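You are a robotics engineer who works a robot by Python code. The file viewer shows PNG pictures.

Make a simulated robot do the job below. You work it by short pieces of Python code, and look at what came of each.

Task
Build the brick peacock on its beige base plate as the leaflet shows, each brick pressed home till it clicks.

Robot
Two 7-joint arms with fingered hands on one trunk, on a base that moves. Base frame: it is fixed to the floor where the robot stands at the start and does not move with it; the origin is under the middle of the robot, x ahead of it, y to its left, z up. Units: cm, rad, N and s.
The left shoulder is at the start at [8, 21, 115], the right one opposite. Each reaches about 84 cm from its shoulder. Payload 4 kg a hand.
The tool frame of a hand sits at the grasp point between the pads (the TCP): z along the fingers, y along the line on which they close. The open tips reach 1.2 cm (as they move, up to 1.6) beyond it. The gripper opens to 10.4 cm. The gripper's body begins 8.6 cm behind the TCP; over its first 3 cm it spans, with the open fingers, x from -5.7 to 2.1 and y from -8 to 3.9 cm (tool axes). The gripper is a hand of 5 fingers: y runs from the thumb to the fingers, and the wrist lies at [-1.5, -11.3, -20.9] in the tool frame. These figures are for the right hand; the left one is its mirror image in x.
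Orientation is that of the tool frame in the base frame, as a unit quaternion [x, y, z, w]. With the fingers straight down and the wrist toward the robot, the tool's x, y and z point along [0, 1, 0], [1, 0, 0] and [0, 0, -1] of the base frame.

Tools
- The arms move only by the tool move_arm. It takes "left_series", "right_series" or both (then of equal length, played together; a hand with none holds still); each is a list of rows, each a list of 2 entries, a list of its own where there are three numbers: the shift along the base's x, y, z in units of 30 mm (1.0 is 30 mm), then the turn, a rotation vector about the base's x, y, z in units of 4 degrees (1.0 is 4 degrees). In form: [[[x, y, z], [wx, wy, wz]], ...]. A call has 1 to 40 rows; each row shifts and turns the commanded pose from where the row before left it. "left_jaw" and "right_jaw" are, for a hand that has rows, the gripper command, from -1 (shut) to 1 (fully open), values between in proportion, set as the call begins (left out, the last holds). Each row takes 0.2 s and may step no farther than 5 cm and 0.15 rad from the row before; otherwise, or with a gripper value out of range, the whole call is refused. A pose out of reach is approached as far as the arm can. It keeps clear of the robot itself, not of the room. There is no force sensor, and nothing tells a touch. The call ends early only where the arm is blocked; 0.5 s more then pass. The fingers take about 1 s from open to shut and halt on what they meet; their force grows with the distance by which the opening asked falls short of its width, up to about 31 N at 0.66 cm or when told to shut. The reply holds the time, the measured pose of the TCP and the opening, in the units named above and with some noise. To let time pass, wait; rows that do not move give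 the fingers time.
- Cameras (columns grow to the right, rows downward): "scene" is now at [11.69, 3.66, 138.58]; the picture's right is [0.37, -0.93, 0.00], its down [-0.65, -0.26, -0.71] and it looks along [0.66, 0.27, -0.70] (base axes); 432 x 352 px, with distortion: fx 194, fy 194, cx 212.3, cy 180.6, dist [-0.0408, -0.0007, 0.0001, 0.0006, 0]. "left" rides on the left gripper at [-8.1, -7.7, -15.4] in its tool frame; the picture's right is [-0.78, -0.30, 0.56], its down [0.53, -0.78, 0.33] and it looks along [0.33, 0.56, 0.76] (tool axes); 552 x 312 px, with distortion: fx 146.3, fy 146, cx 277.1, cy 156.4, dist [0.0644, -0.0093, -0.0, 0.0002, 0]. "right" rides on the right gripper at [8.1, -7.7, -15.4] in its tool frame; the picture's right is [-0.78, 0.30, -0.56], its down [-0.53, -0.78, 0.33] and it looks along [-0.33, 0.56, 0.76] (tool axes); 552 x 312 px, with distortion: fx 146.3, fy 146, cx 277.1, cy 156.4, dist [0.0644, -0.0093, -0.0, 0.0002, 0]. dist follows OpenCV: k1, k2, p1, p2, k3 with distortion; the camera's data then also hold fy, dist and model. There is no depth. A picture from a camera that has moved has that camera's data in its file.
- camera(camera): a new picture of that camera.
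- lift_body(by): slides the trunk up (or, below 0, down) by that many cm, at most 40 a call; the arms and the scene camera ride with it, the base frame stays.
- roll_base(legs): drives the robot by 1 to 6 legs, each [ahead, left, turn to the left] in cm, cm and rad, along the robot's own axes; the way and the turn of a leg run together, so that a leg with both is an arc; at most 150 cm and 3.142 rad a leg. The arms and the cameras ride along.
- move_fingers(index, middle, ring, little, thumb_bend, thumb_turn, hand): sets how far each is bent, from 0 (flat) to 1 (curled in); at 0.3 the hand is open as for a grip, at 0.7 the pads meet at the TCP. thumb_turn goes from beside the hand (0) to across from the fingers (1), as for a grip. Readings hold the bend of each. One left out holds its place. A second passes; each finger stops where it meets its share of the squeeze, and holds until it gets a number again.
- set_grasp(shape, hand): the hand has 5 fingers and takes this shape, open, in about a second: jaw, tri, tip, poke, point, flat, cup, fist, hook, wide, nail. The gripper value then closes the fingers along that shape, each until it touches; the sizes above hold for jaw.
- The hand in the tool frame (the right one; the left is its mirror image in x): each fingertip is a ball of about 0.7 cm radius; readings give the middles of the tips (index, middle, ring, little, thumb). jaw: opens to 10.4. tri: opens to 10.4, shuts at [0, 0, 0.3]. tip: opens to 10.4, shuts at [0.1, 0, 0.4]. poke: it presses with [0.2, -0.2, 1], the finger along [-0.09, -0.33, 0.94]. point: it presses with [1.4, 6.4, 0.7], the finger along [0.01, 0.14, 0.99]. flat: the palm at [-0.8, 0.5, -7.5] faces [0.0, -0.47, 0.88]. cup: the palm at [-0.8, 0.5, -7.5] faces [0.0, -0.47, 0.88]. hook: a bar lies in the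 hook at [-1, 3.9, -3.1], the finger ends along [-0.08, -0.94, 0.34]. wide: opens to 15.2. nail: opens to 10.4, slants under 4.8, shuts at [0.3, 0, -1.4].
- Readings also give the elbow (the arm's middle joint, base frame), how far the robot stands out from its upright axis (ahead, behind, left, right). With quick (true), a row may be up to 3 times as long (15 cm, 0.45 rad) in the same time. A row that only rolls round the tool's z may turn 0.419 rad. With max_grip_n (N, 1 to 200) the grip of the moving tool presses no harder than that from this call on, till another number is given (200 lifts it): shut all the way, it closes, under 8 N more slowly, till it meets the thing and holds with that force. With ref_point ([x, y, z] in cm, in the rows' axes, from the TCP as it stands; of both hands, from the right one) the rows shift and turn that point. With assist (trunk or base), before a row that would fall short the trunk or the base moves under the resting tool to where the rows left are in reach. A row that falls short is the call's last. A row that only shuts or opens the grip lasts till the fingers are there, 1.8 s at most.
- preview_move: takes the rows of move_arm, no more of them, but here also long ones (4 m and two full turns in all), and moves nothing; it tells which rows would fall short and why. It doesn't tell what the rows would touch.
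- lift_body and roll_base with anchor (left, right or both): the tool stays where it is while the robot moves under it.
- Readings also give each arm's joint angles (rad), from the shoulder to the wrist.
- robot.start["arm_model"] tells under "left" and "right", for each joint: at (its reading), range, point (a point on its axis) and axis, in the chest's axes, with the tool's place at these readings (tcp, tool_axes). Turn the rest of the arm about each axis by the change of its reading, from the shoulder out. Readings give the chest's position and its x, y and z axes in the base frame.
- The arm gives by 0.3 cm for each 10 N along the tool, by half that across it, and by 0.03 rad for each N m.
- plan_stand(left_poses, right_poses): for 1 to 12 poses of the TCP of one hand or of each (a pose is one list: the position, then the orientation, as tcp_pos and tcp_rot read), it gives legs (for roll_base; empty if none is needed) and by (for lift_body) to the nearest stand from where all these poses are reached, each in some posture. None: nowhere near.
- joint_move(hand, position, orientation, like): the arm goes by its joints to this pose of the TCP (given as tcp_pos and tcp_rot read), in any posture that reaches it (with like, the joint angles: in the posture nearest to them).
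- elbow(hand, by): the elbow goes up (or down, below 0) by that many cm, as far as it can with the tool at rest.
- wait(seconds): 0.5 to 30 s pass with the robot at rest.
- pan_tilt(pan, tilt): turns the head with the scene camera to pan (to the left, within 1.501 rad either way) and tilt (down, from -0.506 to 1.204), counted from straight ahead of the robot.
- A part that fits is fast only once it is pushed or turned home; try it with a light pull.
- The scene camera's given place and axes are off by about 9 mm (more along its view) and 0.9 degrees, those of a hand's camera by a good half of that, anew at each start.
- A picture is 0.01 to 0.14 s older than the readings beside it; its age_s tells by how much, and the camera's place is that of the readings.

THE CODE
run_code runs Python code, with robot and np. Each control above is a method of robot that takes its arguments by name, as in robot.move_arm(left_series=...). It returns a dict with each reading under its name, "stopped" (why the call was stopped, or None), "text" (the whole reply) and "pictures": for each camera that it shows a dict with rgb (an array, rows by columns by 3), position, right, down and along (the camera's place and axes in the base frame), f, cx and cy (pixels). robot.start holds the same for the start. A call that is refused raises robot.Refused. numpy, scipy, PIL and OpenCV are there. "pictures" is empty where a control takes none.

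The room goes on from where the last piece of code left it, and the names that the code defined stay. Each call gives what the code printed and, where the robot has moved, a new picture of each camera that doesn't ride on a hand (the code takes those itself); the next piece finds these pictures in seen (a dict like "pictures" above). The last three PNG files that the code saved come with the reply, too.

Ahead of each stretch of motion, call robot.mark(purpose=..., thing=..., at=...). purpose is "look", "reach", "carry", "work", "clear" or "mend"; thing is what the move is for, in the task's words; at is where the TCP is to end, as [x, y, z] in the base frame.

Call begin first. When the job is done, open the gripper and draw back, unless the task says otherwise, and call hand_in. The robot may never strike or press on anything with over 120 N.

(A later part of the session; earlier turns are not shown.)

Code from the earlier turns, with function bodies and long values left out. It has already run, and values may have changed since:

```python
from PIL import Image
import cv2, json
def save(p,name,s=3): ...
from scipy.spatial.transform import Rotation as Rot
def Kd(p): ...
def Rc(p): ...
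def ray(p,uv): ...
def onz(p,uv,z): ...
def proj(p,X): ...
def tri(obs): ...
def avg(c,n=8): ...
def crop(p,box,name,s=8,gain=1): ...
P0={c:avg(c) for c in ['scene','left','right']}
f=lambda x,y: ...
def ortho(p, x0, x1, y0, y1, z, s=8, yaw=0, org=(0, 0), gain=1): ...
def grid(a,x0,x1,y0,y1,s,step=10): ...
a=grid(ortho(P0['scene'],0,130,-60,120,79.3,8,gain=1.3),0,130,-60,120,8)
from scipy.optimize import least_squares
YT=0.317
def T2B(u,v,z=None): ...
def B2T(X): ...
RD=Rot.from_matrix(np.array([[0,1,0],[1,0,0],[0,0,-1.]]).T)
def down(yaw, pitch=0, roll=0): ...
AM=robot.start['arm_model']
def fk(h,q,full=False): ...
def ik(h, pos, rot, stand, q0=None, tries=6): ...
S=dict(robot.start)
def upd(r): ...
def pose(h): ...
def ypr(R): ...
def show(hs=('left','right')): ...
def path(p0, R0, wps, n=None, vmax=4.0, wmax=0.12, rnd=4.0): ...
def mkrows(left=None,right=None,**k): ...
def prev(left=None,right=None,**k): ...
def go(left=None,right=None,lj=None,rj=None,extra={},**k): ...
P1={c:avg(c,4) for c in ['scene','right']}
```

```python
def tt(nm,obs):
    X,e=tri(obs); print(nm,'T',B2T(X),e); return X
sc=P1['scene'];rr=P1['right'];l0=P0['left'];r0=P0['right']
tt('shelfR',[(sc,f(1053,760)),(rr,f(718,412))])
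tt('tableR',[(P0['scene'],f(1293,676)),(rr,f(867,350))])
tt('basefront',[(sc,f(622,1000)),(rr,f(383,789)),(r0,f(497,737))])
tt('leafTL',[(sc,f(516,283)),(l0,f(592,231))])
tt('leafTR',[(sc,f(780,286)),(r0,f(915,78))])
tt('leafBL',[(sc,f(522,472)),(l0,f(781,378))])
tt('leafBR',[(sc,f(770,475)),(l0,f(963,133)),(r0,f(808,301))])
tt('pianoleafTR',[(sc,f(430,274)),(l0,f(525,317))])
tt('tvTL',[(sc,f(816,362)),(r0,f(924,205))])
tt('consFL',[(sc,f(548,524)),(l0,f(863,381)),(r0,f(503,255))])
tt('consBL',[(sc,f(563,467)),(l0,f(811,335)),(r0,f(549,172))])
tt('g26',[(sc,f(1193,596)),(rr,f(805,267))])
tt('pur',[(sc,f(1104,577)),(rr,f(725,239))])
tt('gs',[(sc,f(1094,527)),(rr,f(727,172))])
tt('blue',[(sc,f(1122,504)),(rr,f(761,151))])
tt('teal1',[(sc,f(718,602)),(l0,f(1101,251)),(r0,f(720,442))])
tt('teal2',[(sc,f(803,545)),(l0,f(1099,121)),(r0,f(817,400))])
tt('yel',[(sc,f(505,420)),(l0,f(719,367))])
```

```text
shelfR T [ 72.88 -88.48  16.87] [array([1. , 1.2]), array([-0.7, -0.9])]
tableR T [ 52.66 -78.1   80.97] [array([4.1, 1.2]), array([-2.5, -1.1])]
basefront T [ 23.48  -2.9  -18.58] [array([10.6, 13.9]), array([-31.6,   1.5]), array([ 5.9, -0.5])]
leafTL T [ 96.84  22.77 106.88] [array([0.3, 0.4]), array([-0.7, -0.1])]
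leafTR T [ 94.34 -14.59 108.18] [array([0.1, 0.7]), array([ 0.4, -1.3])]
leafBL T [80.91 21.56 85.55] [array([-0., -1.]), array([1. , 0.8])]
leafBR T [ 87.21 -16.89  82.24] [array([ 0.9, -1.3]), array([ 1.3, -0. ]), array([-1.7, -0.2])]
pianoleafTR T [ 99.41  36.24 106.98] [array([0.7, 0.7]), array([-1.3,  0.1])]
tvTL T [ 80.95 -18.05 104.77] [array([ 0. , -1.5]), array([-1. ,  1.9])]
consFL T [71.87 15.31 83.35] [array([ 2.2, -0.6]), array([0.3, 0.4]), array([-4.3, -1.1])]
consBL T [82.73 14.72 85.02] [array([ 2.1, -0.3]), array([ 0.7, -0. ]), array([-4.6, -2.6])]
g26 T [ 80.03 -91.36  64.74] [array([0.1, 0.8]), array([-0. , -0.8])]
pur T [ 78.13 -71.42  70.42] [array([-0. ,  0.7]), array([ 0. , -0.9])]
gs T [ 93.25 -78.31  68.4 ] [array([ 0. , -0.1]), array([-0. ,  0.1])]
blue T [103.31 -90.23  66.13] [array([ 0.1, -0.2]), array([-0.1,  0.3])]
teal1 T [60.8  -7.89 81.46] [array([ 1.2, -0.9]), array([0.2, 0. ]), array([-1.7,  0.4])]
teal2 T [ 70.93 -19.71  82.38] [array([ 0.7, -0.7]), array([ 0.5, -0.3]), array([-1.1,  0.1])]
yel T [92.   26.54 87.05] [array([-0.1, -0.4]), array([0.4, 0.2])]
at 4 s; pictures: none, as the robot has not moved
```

```python
def legto(u,v,hd):
    x,y,h=S['robot x, y, heading']; d=T2B(u,v)-[x,y]; c,s=np.cos(h),np.sin(h); d=np.array([c*d[0]+s*d[1],-s*d[0]+c*d[1]]); th=hd-h
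    if abs(th)>1e-4:
        M=np.array([[np.sin(th),-(1-np.cos(th))],[1-np.cos(th),np.sin(th)]])/th; d=np.linalg.solve(M,d)
    return [float(d[0]),float(d[1]),float(th)]
VIEWS={'s0':('scene',P0['scene']),'l0':('left',P0['left']),'r0':('right',P0['right']),'s1':('scene',P1['scene']),'r1':('right',P1['right'])}
def snap(tag,cams=('scene','left','right'),n=4,s=3):
    out={}
    for c in cams:
        p=avg(c,n); p.pop('all'); p['cam']=c; p['S']={k:v for k,v in S.items() if k not in('text','arm_model')}; VIEWS[c[0]+tag]=(c,p); out[c]=p; save(p,c+'.png',s)
    return out
lg=legto(27,-17,YT); print(lg)
robot.mark(purpose='reach',thing='green 2x6 brick',at=list(T2B(69,-50,104)))
r=upd(robot.roll_base(legs=[lg])); print(r['text']); show()
P=snap('2')
```

```text
[29.559636315923722, -12.66784870388967, 0.32]
time: 6.5
left_tcp_pos: [52.89, 37.82, 106.16]
left_tcp_rot: [0.585, 0.811, -0.001, 0.001]
left_gripper_width: 10.37
left_shape: jaw
left_bend: [0.3, 0.3, 0.3, 0.3, 0.3, 0.97]
left_fingertips: [[-0.61, 5.82, 0.31], [1.03, 5.92, 0.39], [2.8, 5.99, 0.02], [4.32, 5.71, -1.92], [0.01, -5.95, 0.17]]
left_joint angles: [-1.742, -1.161, 2.548, 2.124, 1.321, -2.005, 0.314]
left_elbow: [26.79, 41.27, 101.71]
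right_tcp_pos: [81.25, -25.75, 104.2]
right_tcp_rot: [0.766, 0.643, 0.001, -0.001]
right_gripper_width: 10.38
right_shape: jaw
right_bend: [0.3, 0.3, 0.3, 0.3, 0.3, 0.97]
right_fingertips: [[0.56, 5.79, 0.32], [-1.07, 5.91, 0.41], [-2.81, 5.86, 0.04], [-4.25, 5.7, -1.87], [-0.06, -5.89, 0.24]]
right_joint angles: [-0.637, 1.539, 1.091, 2.101, -1.264, -1.614, -0.878]
right_elbow: [60.91, 0.58, 113.29]
trunk travel left (down, up): [-52.5, 31.5]
robot x, y, heading: [30.74, -7.51, 0.324]
stands out: [48.3, 27.0, 54.6, 40.7]
chest position: [31.2, -7.4, 114.88]
chest axes: [[0.9481, 0.318, -0.0019], [-0.318, 0.9481, -0.0011], [0.0014, 0.0017, 1.0]]
head pan, tilt: [0.382, 0.773]
left B [ 52.89  37.82 106.16] T [ 62.04  19.45 106.16] ypr [0.321, -0.0, -0.003] w 10.37 q [-1.74 -1.16  2.55  2.12  1.32 -2.    0.31] elbT [ 38.32  30.86 101.71]
right B [ 81.25 -25.75 104.2 ] T [ 69.17 -49.79 104.2 ] ypr [-0.174, -0.0, 0.003] w 10.38 q [-0.64  1.54  1.09  2.1  -1.26 -1.61 -0.88] elbT [ 58.06 -18.44 113.29]
t 6.5 base [30.74, -7.51, 0.324] chest [31.2, -7.4, 114.88] out [48.3, 27.0, 54.6, 40.7]
at 6 s; pictures: scene, scene.png, left.png, right.png
```

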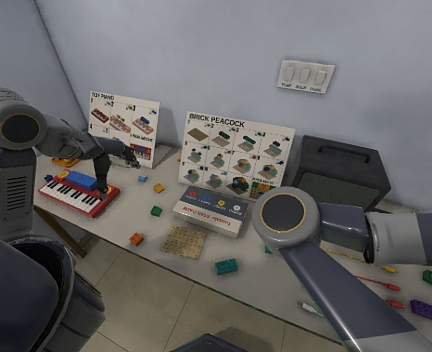

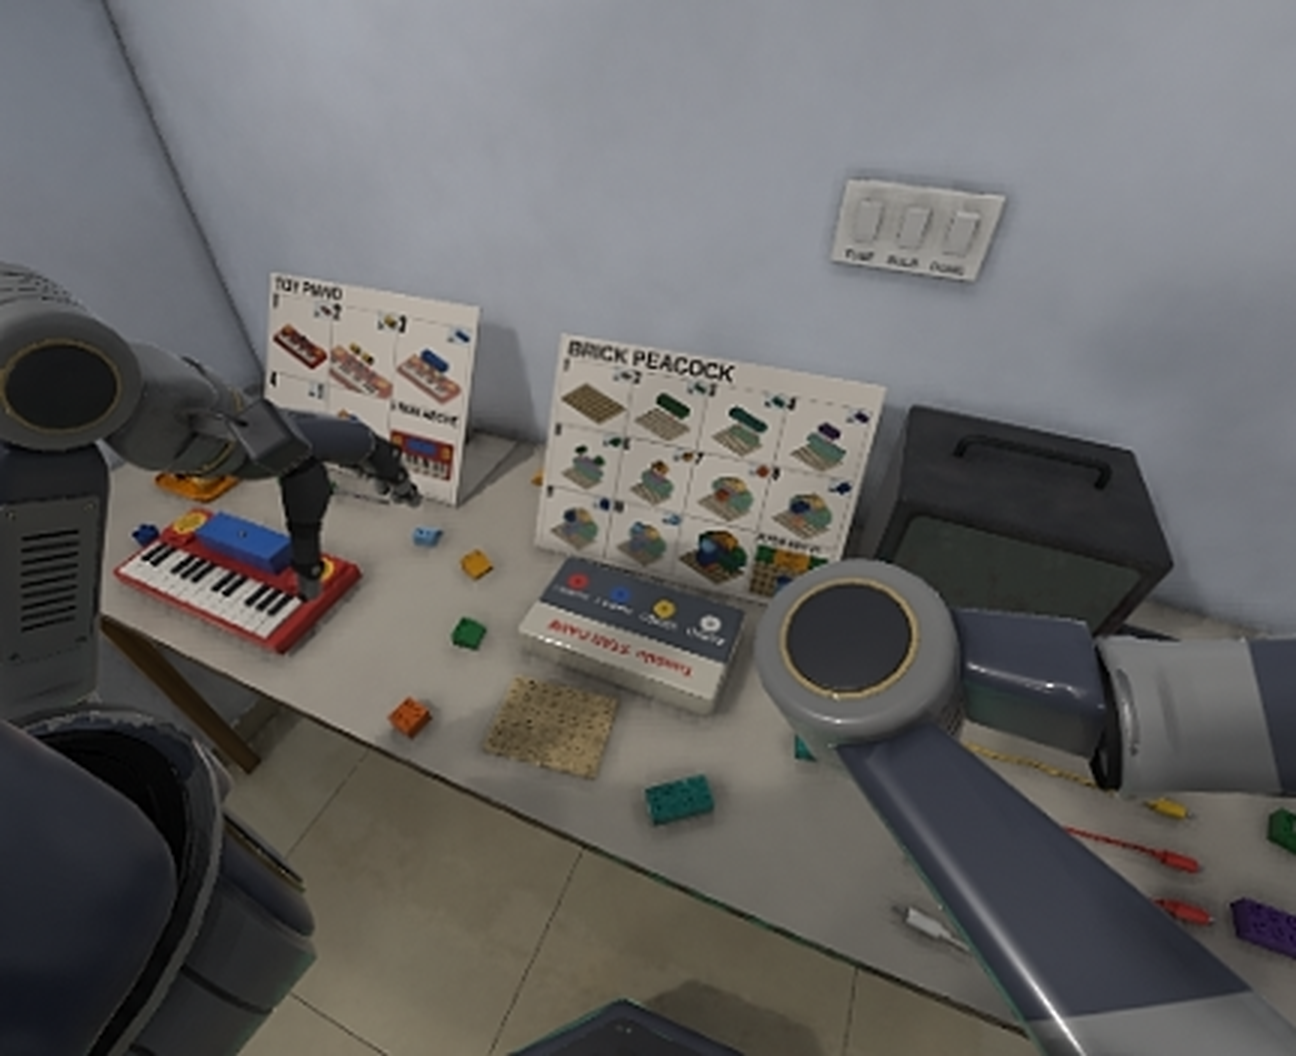

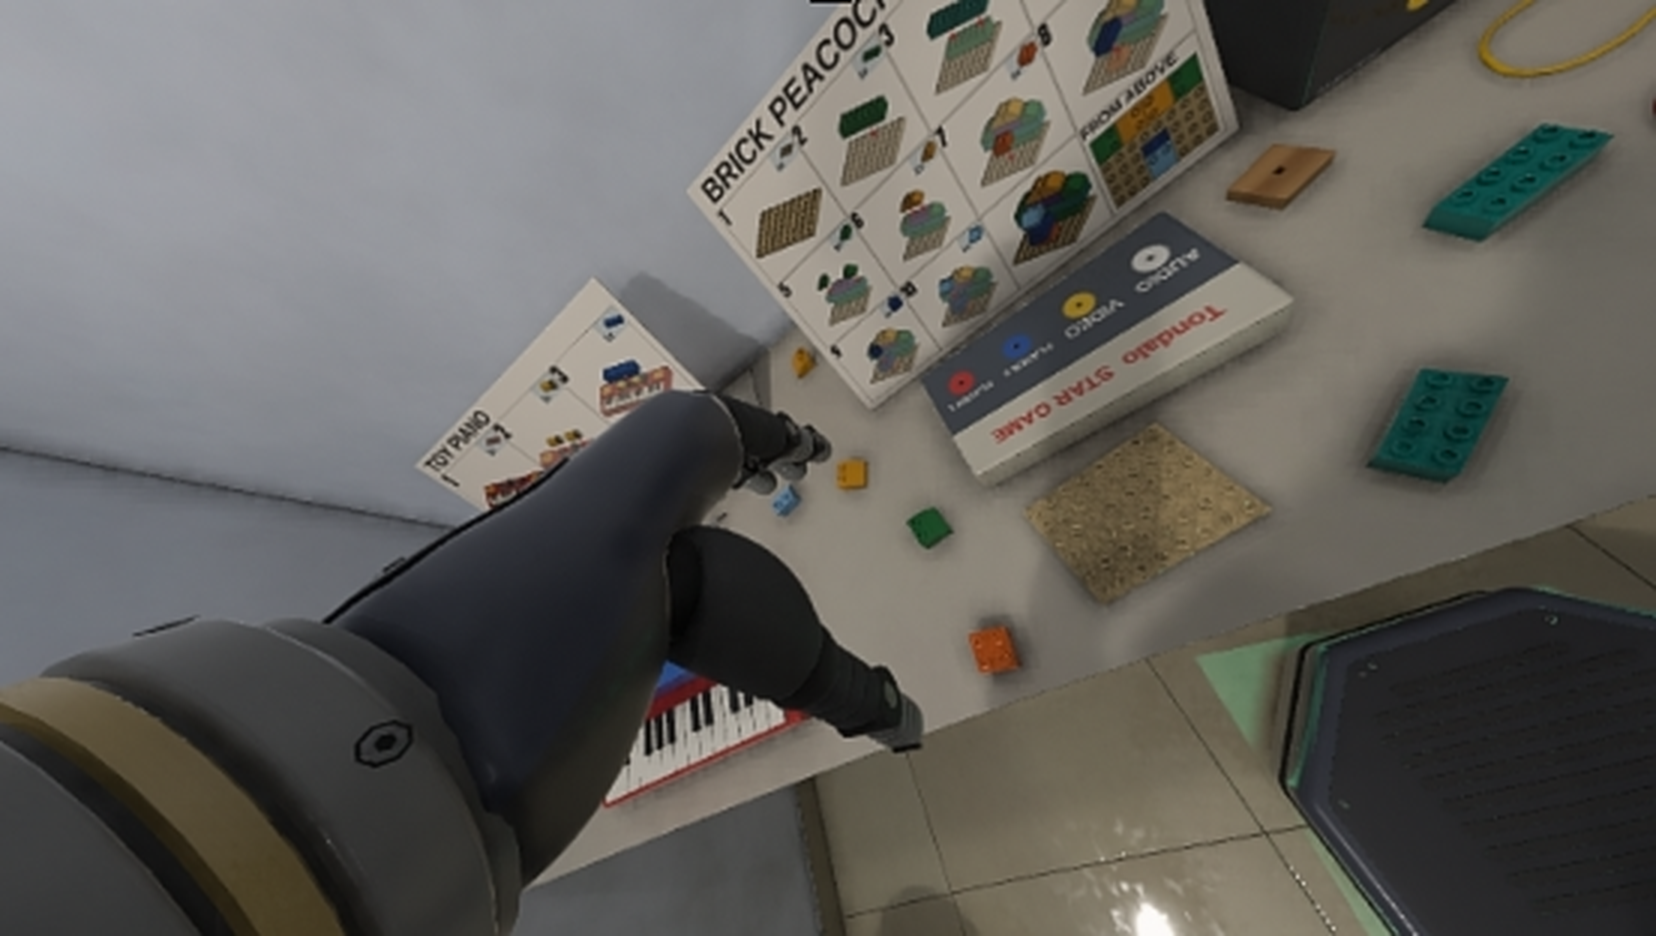

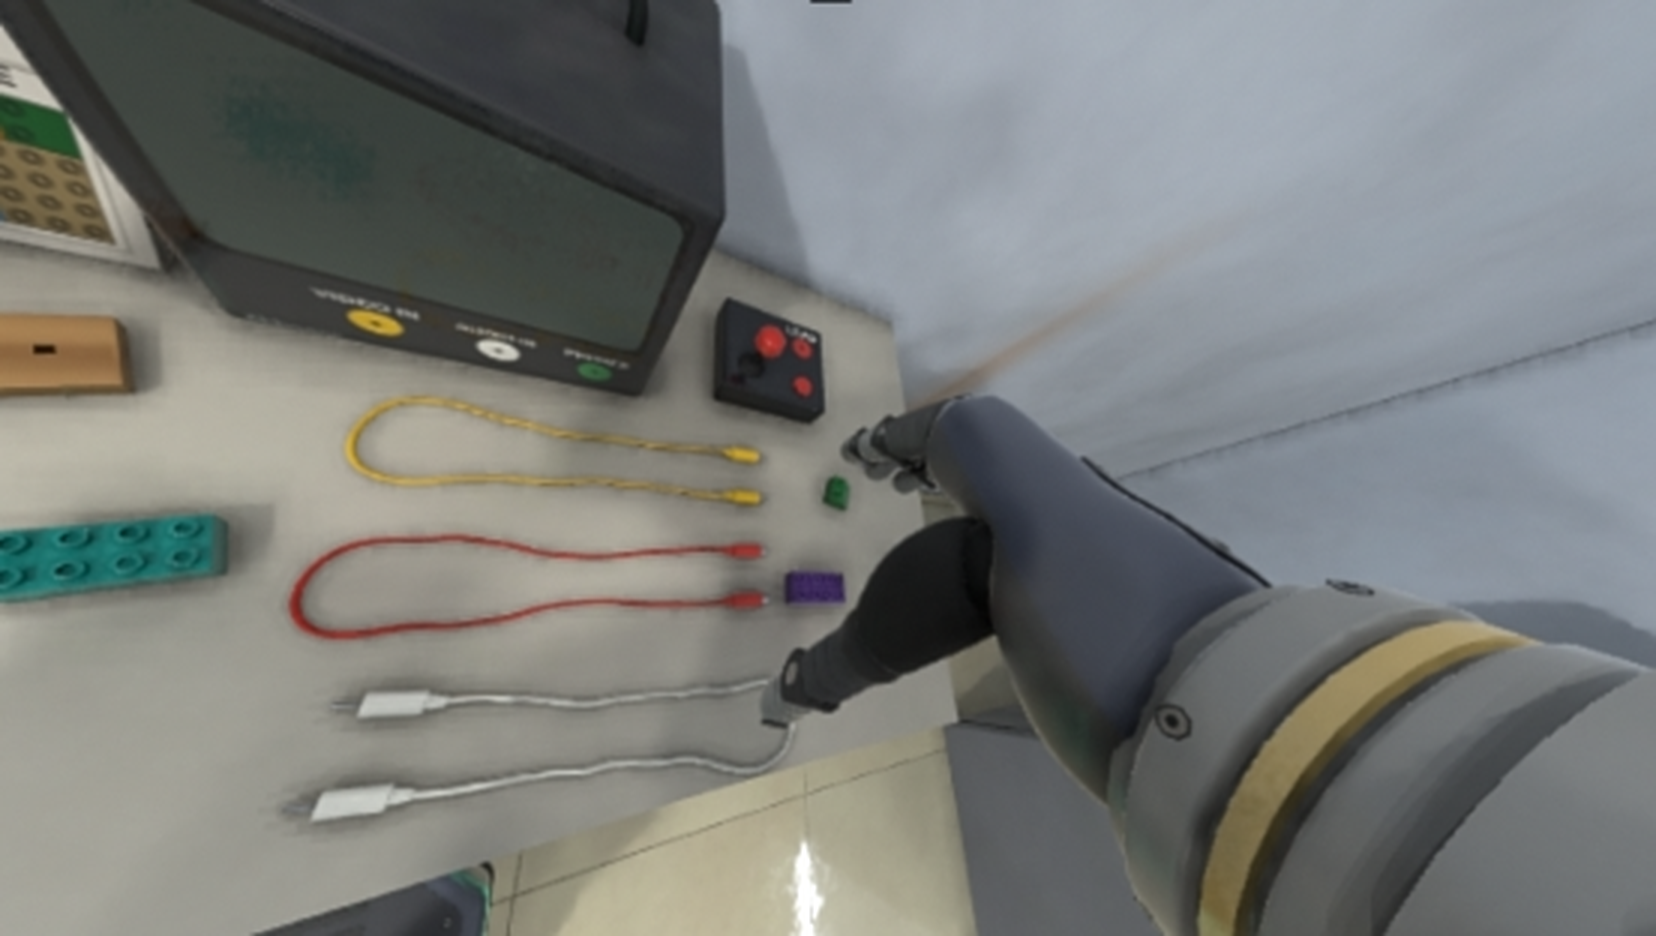

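```python
OBS={
'leafTL':dict(s1=(516,283),l0=(592,231),s2=(562,334),l2=(686,191)),
'leafTR':dict(s1=(780,286),r0=(915,78),s2=(886,386)),
'leafBL':dict(s1=(522,472),l0=(781,378),r0=(474,131),s2=(533,547),l2=(870,408)),
'leafBR':dict(s1=(770,475),l0=(963,133),r0=(808,301),l2=(1238,130),r2=(161,268)),
'jr':dict(s1=(579,481),l0=(838,327),r0=(573,208),s2=(577,581),l2=(961,383)),
'jb':dict(s1=(618,483),l0=(868,292),r0=(632,239),s2=(620,594),l2=(1017,347)),
'jy':dict(s1=(656,485),l0=(899,252),r0=(684,266),s2=(665,609),l2=(1078,305)),
'jw':dict(s1=(694,487),l0=(932,211),r0=(730,290),s2=(710,624),l2=(1150,258)),
'tvy':dict(s1=(835,469),l0=(1028,39),r0=(868,330),r2=(375,322)),
'tvw':dict(s1=(876,471),r0=(898,345),r2=(498,349)),
'tvg':dict(s1=(917,473),r0=(926,360),r2=(594,371)),
'wood':dict(s1=(762,496),l0=(993,151),r0=(794,329),l2=(1279,170),r2=(44,349)),
'pFL':dict(s1=(553,613),l0=(968,432),r0=(491,401),s2=(483,749),l2=(1106,605)),
'pBL':dict(s1=(558,558),l0=(905,399),r0=(512,318),s2=(518,677),l2=(1026,512)),
'pFR':dict(s1=(651,609),l0=(1042,333),r0=(641,427),s2=(595,778),l2=(1272,510)),
'pBR':dict(s1=(648,555),l0=(970,311),r0=(648,353),s2=(620,699),l2=(1157,423)),
'y1':dict(s1=(1010,510),r1=(624,124),r2=(742,455)),
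'y2':dict(s1=(1020,531),r1=(636,159),r2=(742,497),s2=(1166,807)),
'r1':dict(s1=(1037,556),r1=(652,201),r2=(744,551),s2=(1180,861)),
'r2':dict(s1=(1051,581),r1=(665,237),r2=(745,600),s2=(1188,911)),
'w1':dict(s0=(903,598),r1=(392,239),r2=(394,705)),
'w2':dict(s0=(907,625),r1=(395,290),r2=(352,803)),
'tabFR':dict(s0=(1293,676),r1=(867,350),r2=(958,722)),
'tabBR':dict(s0=(1087,428),r1=(749,38),r2=(892,324)),
'pianoTR':dict(s1=(430,274),l0=(525,317),s2=(481,307),l2=(594,277)),
'pianoTL':dict(s1=(195,271),l0=(362,538),s2=(271,273),l2=(414,465)),
'orange':dict(s1=(483,604),l0=(908,495),r0=(338,352),s2=(410,716),l2=(994,649)),
'green':dict(s1=(501,540),l0=(844,438),r0=(404,242),s2=(469,632),l2=(930,527)),
'yel1':dict(s1=(481,492),r0=(367,129),s2=(477,564),l2=(852,473)),
'yel2':dict(s1=(505,420),l0=(719,367),l2=(803,362)),
'lblue':dict(r0=(210,31),s2=(427,536),l2=(786,500)),
'teal1':dict(s1=(718,602),l0=(1101,251),r0=(720,442),s2=(679,800),l2=(1438,424)),
'teal2':dict(s1=(803,545),l0=(1099,121),r0=(817,400),l2=(1518,181)),
'g26':dict(s1=(1193,596),r1=(805,267)),
'pur':dict(s1=(1104,577),r1=(725,239),r2=(815,587)),
'gs':dict(s1=(1094,527),r1=(727,172),r2=(836,493)),
'blue':dict(s1=(1122,504),r1=(761,151)),
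'blue22':dict(s1=(133,538),s2=(146,533)),
}
CAL={c:np.zeros(6) for c in('scene','left','right')}
def cor(p,c,cal=None,dv=None):
    x=CAL[c] if cal is None else cal; R=Rc(p); R2=R@Rot.from_rotvec(x[3:]).as_matrix(); pos=np.array(p['position'])+R@x[:3]
    if dv is not None:
        R2=Rot.from_rotvec(dv[3:]).as_matrix()@R2; pos=pos+dv[:3]
    q=dict(p); q['position']=pos; q['right'],q['down'],q['along']=R2.T; return q
def V(k): c,p=VIEWS[k]; return cor(p,c)
def BA(OBS,verbose=True):
    names=list(OBS); X0=np.array([tri([(V(k),f(*uv)) for k,uv in OBS[n].items()])[0] for n in names]); cams=list(CAL)
    vk=sorted({k for n in names for k in OBS[n]}); idx={k:[i for i,n in enumerate(names) if k in OBS[n]] for k in vk}; uv={k:np.array([f(*OBS[names[i]][k]) for i in idx[k]]) for k in vk}
    old=[k for k in vk if k[1:] in('0','1')]
    def res(x):
        cal={c:x[6*i:6*i+6] for i,c in enumerate(cams)}; b=x[18:21]; X=x[21:].reshape(-1,3); out=[]
        for k in vk:
            c,p=VIEWS[k]; q=cor(p,c,cal[c]); Xi=X[idx[k]]
            if k in old: Xi=Xi@Rot.from_euler('z',b[2]).as_matrix().T+[b[0],b[1],0]
            out.append(((proj(q,Xi)-uv[k])/0.4).ravel())
        for c in cams:
            sg=(.55,.009) if c=='scene' else (.3,.0055); out+= [cal[c][:3]/sg[0],cal[c][3:]/sg[1]]
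        out.append(b/[.3,.3,.005]); return np.concatenate(out)
    r=least_squares(res,np.r_[np.concatenate([CAL[c] for c in cams]),0,0,0,X0.ravel()],loss='soft_l1',x_scale='jac')
    for i,c in enumerate(cams): CAL[c]=r.x[6*i:6*i+6]; print(c,CAL[c][:3],np.degrees(CAL[c][3:]))
    print('base',r.x[18:20],r.x[20],'rms',np.sqrt(np.mean(r.fun**2))*.4); X=dict(zip(names,r.x[21:].reshape(-1,3)))
    if verbose:
        for n in names: print(n,B2T(X[n]))
    return X
XP=BA(OBS)
```

```text
scene [-0.08  0.87  0.2 ] [0.57 0.94 0.24]
left [-0.12 -0.22  0.67] [-0.29  0.04  0.09]
right [ 0.19  0.13 -0.41] [ 0.29 -0.39 -0.19]
base [-0.04  0.02] 0.0009426301336799989 rms 0.2772647995575291
leafTL [104.6   23.18 104.33]
leafTR [106.4  -18.33 104.39]
leafBL [89.49 22.26 79.07]
leafBR [ 92.04 -19.25  78.32]
jr [82.7  11.85 82.45]
jb [82.79  5.94 82.21]
jy [82.86 -0.03 82.12]
jw [82.54 -5.91 82.33]
tvy [ 89.55 -29.19  81.49]
tvw [ 89.53 -35.71  81.47]
tvg [ 89.31 -42.2   81.6 ]
wood [ 85.07 -17.33  78.9 ]
pFL [59.85 12.45 78.47]
pBL [69.28 13.52 78.55]
pFR [61.57 -0.03 78.27]
pBR [70.98  1.1  78.49]
y1 [ 84.66 -57.03  78.33]
y2 [ 79.9  -56.9   78.19]
r1 [ 74.12 -56.9   78.36]
r2 [ 69.43 -56.89  78.14]
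w1 [ 64.69 -33.87  78.46]
w2 [ 59.97 -33.15  78.52]
tabFR [ 54.52 -82.98  77.81]
tabBR [112.67 -85.02  77.31]
pianoTR [108.57  38.44 104.1 ]
pianoTL [108.97  79.89 104.28]
orange [59.86 21.84 79.33]
green [72.26 22.16 79.26]
yel1 [83.11 27.99 79.03]
yel2 [103.61  28.25  79.8 ]
lblue [85.75 38.46 78.4 ]
teal1 [62.27 -8.92 79.28]
teal2 [ 73.48 -21.67  79.54]
g26 [ 66.93 -75.9   79.01]
pur [ 70.27 -64.83  78.51]
gs [ 81.22 -69.03  78.58]
blue [ 87.29 -77.08  78.48]
blue22 [69.38 77.93 79.37]
at 6 s; pictures: none, as the robot has not moved
```

```python
def plane_img(p,O,ex,ey,w,h,s,gain=None):
    xs=(np.arange(int(w*s))+.5)/s; ys=(np.arange(int(h*s))+.5)/s; X,Y=np.meshgrid(xs,ys)
    W=O+X[...,None]*ex+Y[...,None]*ey; uv=proj(p,W.reshape(-1,3)).reshape(X.shape+(2,)).astype(np.float32)
    a=cv2.remap(p['rgbf'].astype(np.float32),uv[...,0],uv[...,1],cv2.INTER_CUBIC)
    if gain is None: gain=245/np.percentile(a,90)
    return np.clip(a*gain,0,255).astype(np.uint8)
LO=XP['leafTL']; Lex=XP['leafTR']-LO+XP['leafBR']-XP['leafBL']; Lex[2]=0; Lex/=np.linalg.norm(Lex); Ley=XP['leafBL']-LO+XP['leafBR']-XP['leafTR']; Ley-=Lex*(Ley@Lex); Ley/=np.linalg.norm(Ley)
Image.fromarray(plane_img(V('l2'),LO,Lex,Ley,42,30,32)).save('a.png')
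Image.fromarray(plane_img(V('s2'),LO,Lex,Ley,42,30,32)).save('b.png')
```

```text
at 6 s; pictures: a.png, b.png
```

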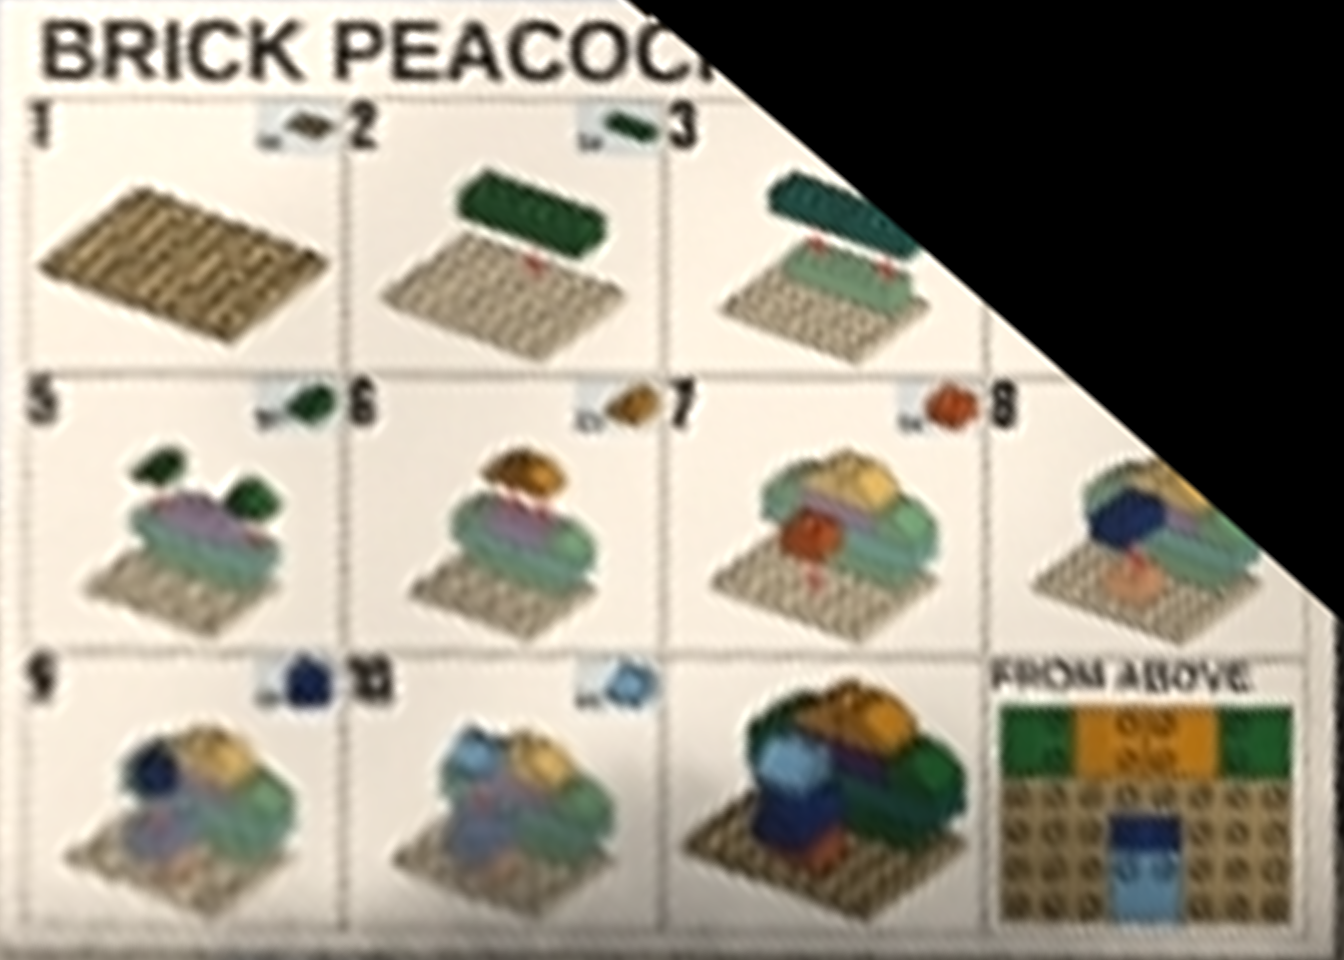

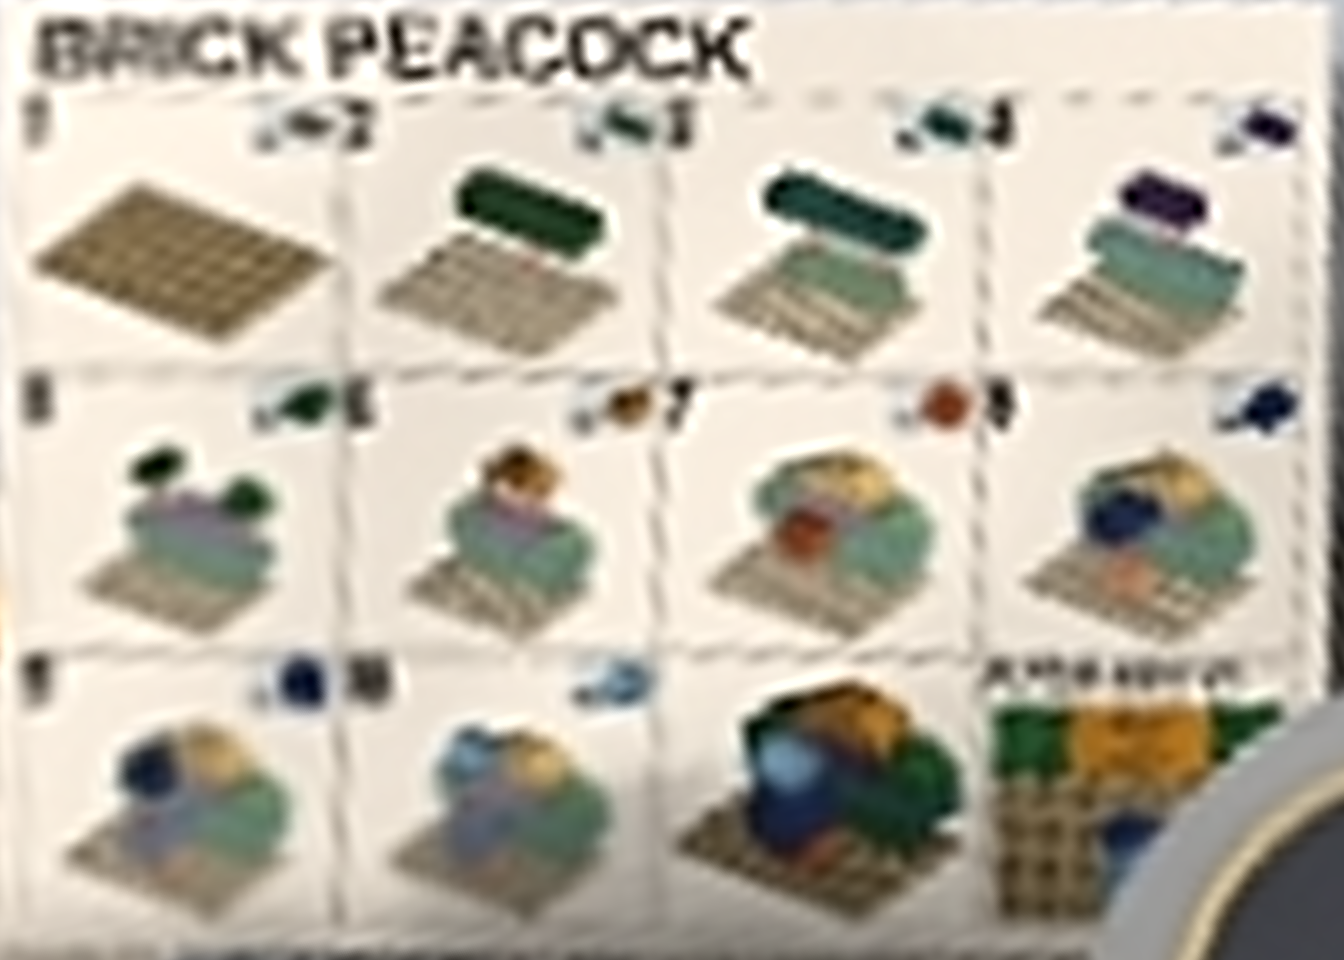

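```python
from matplotlib.path import Path as MPath
```

```text
Traceback (most recent call last):
  File "code10", line 2, in <module>
    from matplotlib.path import Path as MPath
ModuleNotFoundError: No module named 'matplotlib'
at 6 s; pictures: none, as the robot has not moved
```

```python
CM={}
for h in('left','right'):
    c,p=VIEWS[h[0]+'2']; tp=np.array(p['S'][h+'_tcp_pos']); tR=Rot.from_quat(p['S'][h+'_tcp_rot']).as_matrix()
    CM[h]=(tR.T@(p['position']-tp),tR.T@Rc(p)); print(CM[h])
def camat(h,pos,R):
    q={k:v for k,v in VIEWS[h[0]+'2'][1].items() if k in('f','fy','cx','cy','dist')}; M=R.as_matrix(); q['position']=pos+M@CM[h][0]; q['right'],q['down'],q['along']=(M@CM[h][1]).T; return q
poly=np.array([(0,690),(330,620),(680,390),(830,430),(830,470),(700,530),(920,700),(920,750),(670,670),(520,936),(0,936)],np.float32)/3
Ln=np.cross(Ley,Lex); Ln*=np.sign(Ln[2])
pan=np.array([LO+Lex*x/32+Ley*y/32 for x,y in[(830,560),(1150,560),(170,810),(500,810),(820,810),(1150,810)]])
hs=np.array([[-.6,6.5,.5],[4.3,6.4,-1.9],[0,-6.5,.5],[-2,7,-6],[5,7,-6],[-2,4,-10],[6,4,-10],[-8.1,-7.7,-15.4],[-10,-5,-13],[1.5,-11.3,-21]])
stand=S['robot x, y, heading']+[115]
def sc_(x,ret=False):
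    pos=T2B(*x[:3]); R=down(YT+x[3],x[4],x[5]); q=camat('left',pos,R); uv=proj(q,pan); J=np.stack([proj(q,pan+Lex*.1)-uv,proj(q,pan+Ley*.1)-uv],-1)*10
    sv=np.linalg.svd(J)[1][:,1]; pen=0
    for u_,s_ in zip(uv,sv):
        m=4*s_; pen+=max(0,m-u_[0])+max(0,u_[0]+m-552)+max(0,m-u_[1])+max(0,u_[1]+m-312)+max(0,m+cv2.pointPolygonTest(poly,(float(u_[0]),float(u_[1])),True))
    W=pos+R.apply(hs); d=(W-LO)@Ln; pen+=10*np.maximum(0,4-d).sum()+10*np.maximum(0,87-W[:,2]).sum()
    if ret: return sv,uv,d,B2T(q['position'])
    return -sv[[0,1,2,3,4]].min()-.3*sv.mean()+pen*.2+0.8*(x[4]**2+x[5]**2)
from scipy.optimize import differential_evolution
r=differential_evolution(sc_,[(65,95),(-5,30),(87,105),(-1.2,1.0),(-.3,.5),(-.5,.5)],maxiter=60,popsize=12,seed=1,tol=1e-3); xl=r.x; print(xl,r.fun,sc_(xl,True))
print(ik('left',T2B(*xl[:3]),down(YT+xl[3],xl[4],xl[5]),stand))
print(sc_([62,19.5,106,0,0,0],True))
```

```text
(array([ -8.05,  -7.66, -15.25]), array([[-0.78,  0.53,  0.33],
       [-0.29, -0.78,  0.55],
       [ 0.56,  0.33,  0.76]]))
(array([  8.11,  -7.73, -15.49]), array([[-0.78, -0.53, -0.33],
       [ 0.3 , -0.78,  0.55],
       [-0.56,  0.33,  0.76]]))
[94.45 11.54 99.93 -0.56  0.49  0.46] -8.874868206898098 (array([6.95, 7.26, 7.1 , 7.68, 8.17, 8.61]), array([[389.33, 116.84],
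       [433.27,  45.31],
       [374.1 , 276.42],
       [413.97, 211.16],
       [460.2 , 141.84],
       [517.16,  58.82]]), array([ 4.22,  5.94,  9.18, 10.13,  9.39, 14.95, 14.11, 25.07, 22.02, 30.58]), array([ 77.23,   5.89, 105.2 ]))
(array([ 0.72,  0.86, -0.7 ,  1.5 ,  0.67, -0.91, -0.47]), np.float64(4.208084720131776e-05))
(array([3.38, 3.66, 2.71, 2.87, 3.05, 3.29]), array([[335.16,  49.77],
       [370.43,  16.83],
       [293.78, 118.65],
       [318.56,  98.16],
       [346.71,  74.76],
       [381.49,  45.75]]), array([32.03, 33.09, 43.26, 34.9 , 34.58, 39.49, 39.13, 52.59, 49.14, 58.06]), array([ 54.34,  11.45, 121.25]))
at 6 s; pictures: none, as the robot has not moved
```

```python
crop(V('l2'),(440,30,550,170),'a.png',8,1.8)
crop(V('r2'),(0,150,100,220),'b.png',12,1.3)
Lp=T2B(xl[0]-1.5,xl[1],xl[2]+.5); LR=down(YT+xl[3],xl[4],xl[5])
Rp=T2B(66,-74,92); RR=down(YT-1.57)
prev(left=[(Lp,LR)],right=[(Rp,RR)])
```

```text
left hand would fall short: row 6, 7, 8, 9, 10, 11 (row 6: joint 1, 2 at its end (1 is at the shoulder); short by 1.2 cm and 0.017 rad; another posture of the arm reaches the last pose; with assist the robot looks for a place from which the rows are in reach)
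left fingertips at the last pose, as now bent (base frame): [[89.8, 38.2, 102.7], [89.9, 39.7, 103.3], [89.8, 41.2, 104.3], [88.6, 42.0, 106.3], [79.7, 41.2, 97.4]]
right fingertips at the last pose, as now bent (base frame): [[88.1, -55.1, 91.7], [86.5, -55.7, 91.6], [84.9, -56.2, 92.0], [83.4, -56.5, 93.9], [83.8, -44.2, 91.8]]
at 6 s; pictures: scene, a.png, b.png
```

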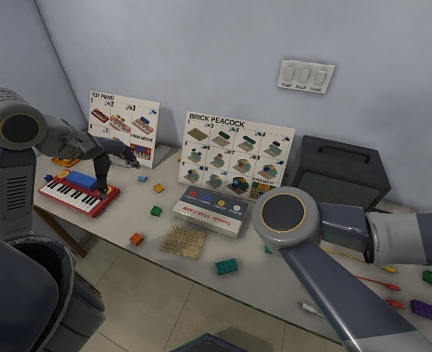

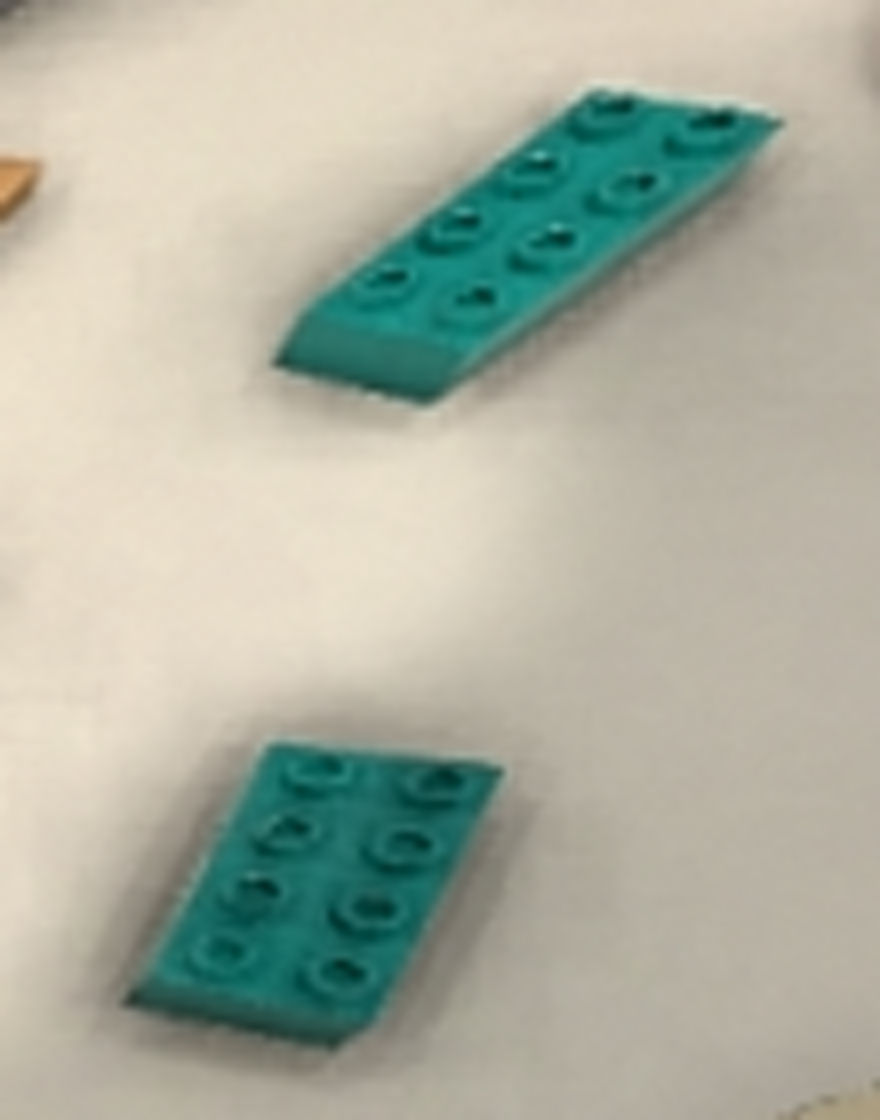

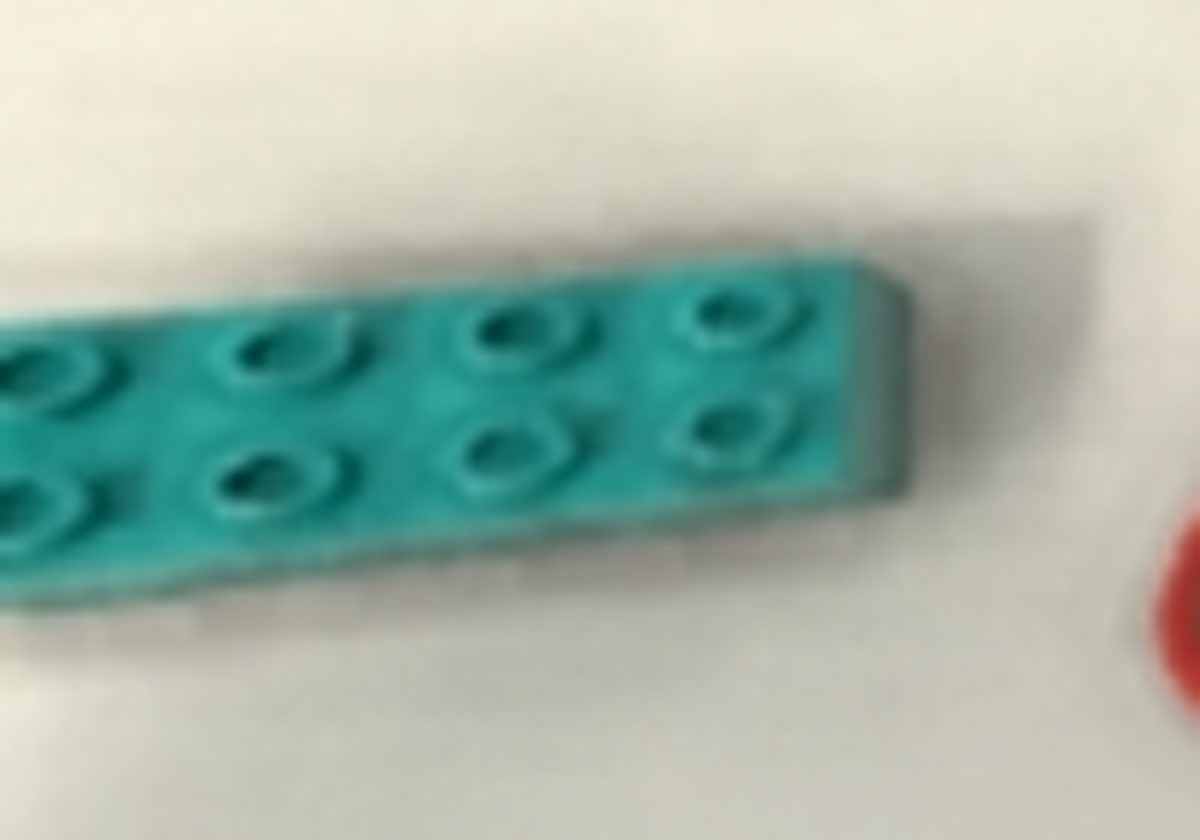

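```python
g=lambda box,s,x,y:(box[0]+(x+.5)/s-.5,box[1]+(y+.5)/s-.5)
p=V('l2'); b=(440,30)
bot=onz(p,g(b,8,428,404),78.0)[0]
for h in(1.2,1.5,1.92): print(h,(proj(p,bot+[0,0,h])[0]+.5-b)*8-.5)
print(B2T(onz(p,[g(b,8,*x) for x in[(383,280),(607,110),(466,295),(710,122)]],80.2)))
def stand(): return S['robot x, y, heading']+[S['chest position'][2]]
def sweep(h,q0,q1,n=9):
    st=stand(); Rz=Rot.from_euler('z',st[2])
    for t in np.linspace(0,1,n):
        a,b_,pts=fk(h,np.array(q0)*(1-t)+np.array(q1)*t,True); o=np.array([st[0],st[1],st[3]])
        print(B2T(Rz.apply(a)+o),'elb',B2T(Rz.apply(pts[3])+o),'wr',B2T(Rz.apply(pts[5])+o),ypr(Rz*Rot.from_matrix(b_)))
Lm=T2B(85,12.5,102)
qL,e=ik('left',Lm,LR,stand(),q0=[0,0,.8,1.6,0,-1,0],tries=1); print(qL,e); sweep('left',S['left_joint angles'],qL)
qR,e=ik('right',Rp,RR,stand(),q0=[0.2,.6,.9,1.6,-.9,-1.2,.4],tries=1); print(qR,e); sweep('right',S['right_joint angles'],qR)
```

```text
1.2 [454.98 368.35]
1.5 [461.97 359.08]
1.92 [471.95 345.87]
[[ 74.23 -19.44  80.2 ]
 [ 75.12 -24.1   80.2 ]
 [ 72.82 -19.77  80.2 ]
 [ 73.56 -24.49  80.2 ]]
[ 0.74  0.64 -0.46  1.87  0.64 -1.22 -0.58] 0.00557961411585041
[ 61.42  19.3  106.21] elb [ 37.83  30.81 101.53] wr [ 49.99  20.7  127.1 ] [0.32 0.   0.  ]
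[57.32 21.36 95.02] elb [29.52 27.13 96.26] wr [ 50.61  25.1  117.59] [ 0.41 -0.23 -0.14]
[53.82 17.98 85.76] elb [24.37 20.55 91.91] wr [ 49.32  26.04 107.75] [ 0.39 -0.36 -0.34]
[54.14 11.08 80.3 ] elb [23.29 13.05 88.53] wr [ 49.06  23.29 100.15] [ 0.31 -0.33 -0.55]
[59.18  4.29 79.54] elb [26.15  6.75 86.19] wr [51.52 19.02 96.66] [ 0.24 -0.16 -0.67]
[67.25  0.73 83.11] elb [31.84  3.41 85.  ] wr [56.05 15.81 97.8 ] [ 0.2   0.1  -0.64]
[75.48  1.49 89.51] elb [38.49  4.05 85.14] wr [ 60.54  14.74 102.55] [ 0.13  0.36 -0.44]
[81.65  5.82 96.53] elb [43.92  8.65 86.74] wr [ 63.38  15.14 108.71] [-0.03  0.53 -0.05]
[ 85.   12.5 102. ] elb [46.19 16.   89.91] wr [ 64.53  16.05 113.72] [-0.25  0.49  0.46]
[ 0.01  1.06  1.09  1.61 -1.15 -1.37  0.2 ] 0.004575852127424491
[ 68.46 -49.94 104.09] elb [ 57.7  -18.48 113.06] wr [ 57.71 -46.07 125.02] [-0.17 -0.    0.01]
[ 69.15 -52.89 103.48] elb [ 59.06 -20.47 111.26] wr [ 59.29 -47.47 124.51] [-0.31 -0.01 -0.  ]
[ 69.62 -55.89 102.65] elb [ 60.14 -22.61 109.46] wr [ 60.76 -49.08 123.72] [-0.45 -0.01 -0.01]
[ 69.84 -58.94 101.56] elb [ 60.94 -24.84 107.69] wr [ 62.09 -50.91 122.64] [-0.59 -0.01 -0.02]
[ 69.78 -62.02 100.21] elb [ 61.44 -27.14 105.94] wr [ 63.2  -52.96 121.26] [-0.73 -0.01 -0.02]
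[ 69.4  -65.11  98.58] elb [ 61.64 -29.46 104.23] wr [ 64.05 -55.2  119.6 ] [-0.86 -0.01 -0.02]
[ 68.66 -68.17  96.66] elb [ 61.55 -31.75 102.55] wr [ 64.57 -57.59 117.64] [-0.99 -0.   -0.01]
[ 67.54 -71.15  94.47] elb [ 61.16 -33.99 100.91] wr [ 64.73 -60.09 115.41] [-1.12 -0.   -0.01]
[ 66. -74.  92.] elb [ 60.5  -36.12  99.33] wr [ 64.48 -62.65 112.92] [-1.25 -0.   -0.  ]
at 6 s; pictures: none, as the robot has not moved
```

```python
robot.mark(purpose='reach',thing='green 2x6 brick',at=list(T2B(66.5,-75,90)))
go(right=[(T2B(66.5,-75,90),down(YT-1.57))])
r=upd(robot.set_grasp(shape='tri',hand='right')); show(); print(S['right_fingertips'],S['right_bend'])
P=snap('3',('scene','right'))
```

```text
left B [ 52.9   37.82 106.1 ] T [ 62.05  19.45 106.1 ] ypr [0.324, -0.002, -0.001] w 10.37 q [-1.74 -1.16  2.55  2.12  1.32 -2.    0.31] elbT [ 38.32  30.86 101.71]
right B [ 86.28 -50.52  90.17] T [ 66.23 -74.9   90.17] ypr [-1.249, -0.002, 0.0] w 10.18 q [-0.05  1.26  1.4   1.59 -1.32 -1.1   0.1 ] elbT [ 63.69 -34.17 105.55]
t 10.5 base [30.74, -7.51, 0.324] chest [31.28, -7.52, 114.91] out [42.8, 27.0, 54.5, 66.0]
[[0.98, 5.87, 0.18], [-0.95, 5.98, 0.35], [-2.57, -0.72, -5.25], [-3.65, -0.87, -5.72], [-0.06, -5.89, 0.24]] [0.31, 0.3, 0.93, 0.93, 0.3, 0.97]
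at 11 s; pictures: scene, scene.png, right.png
```

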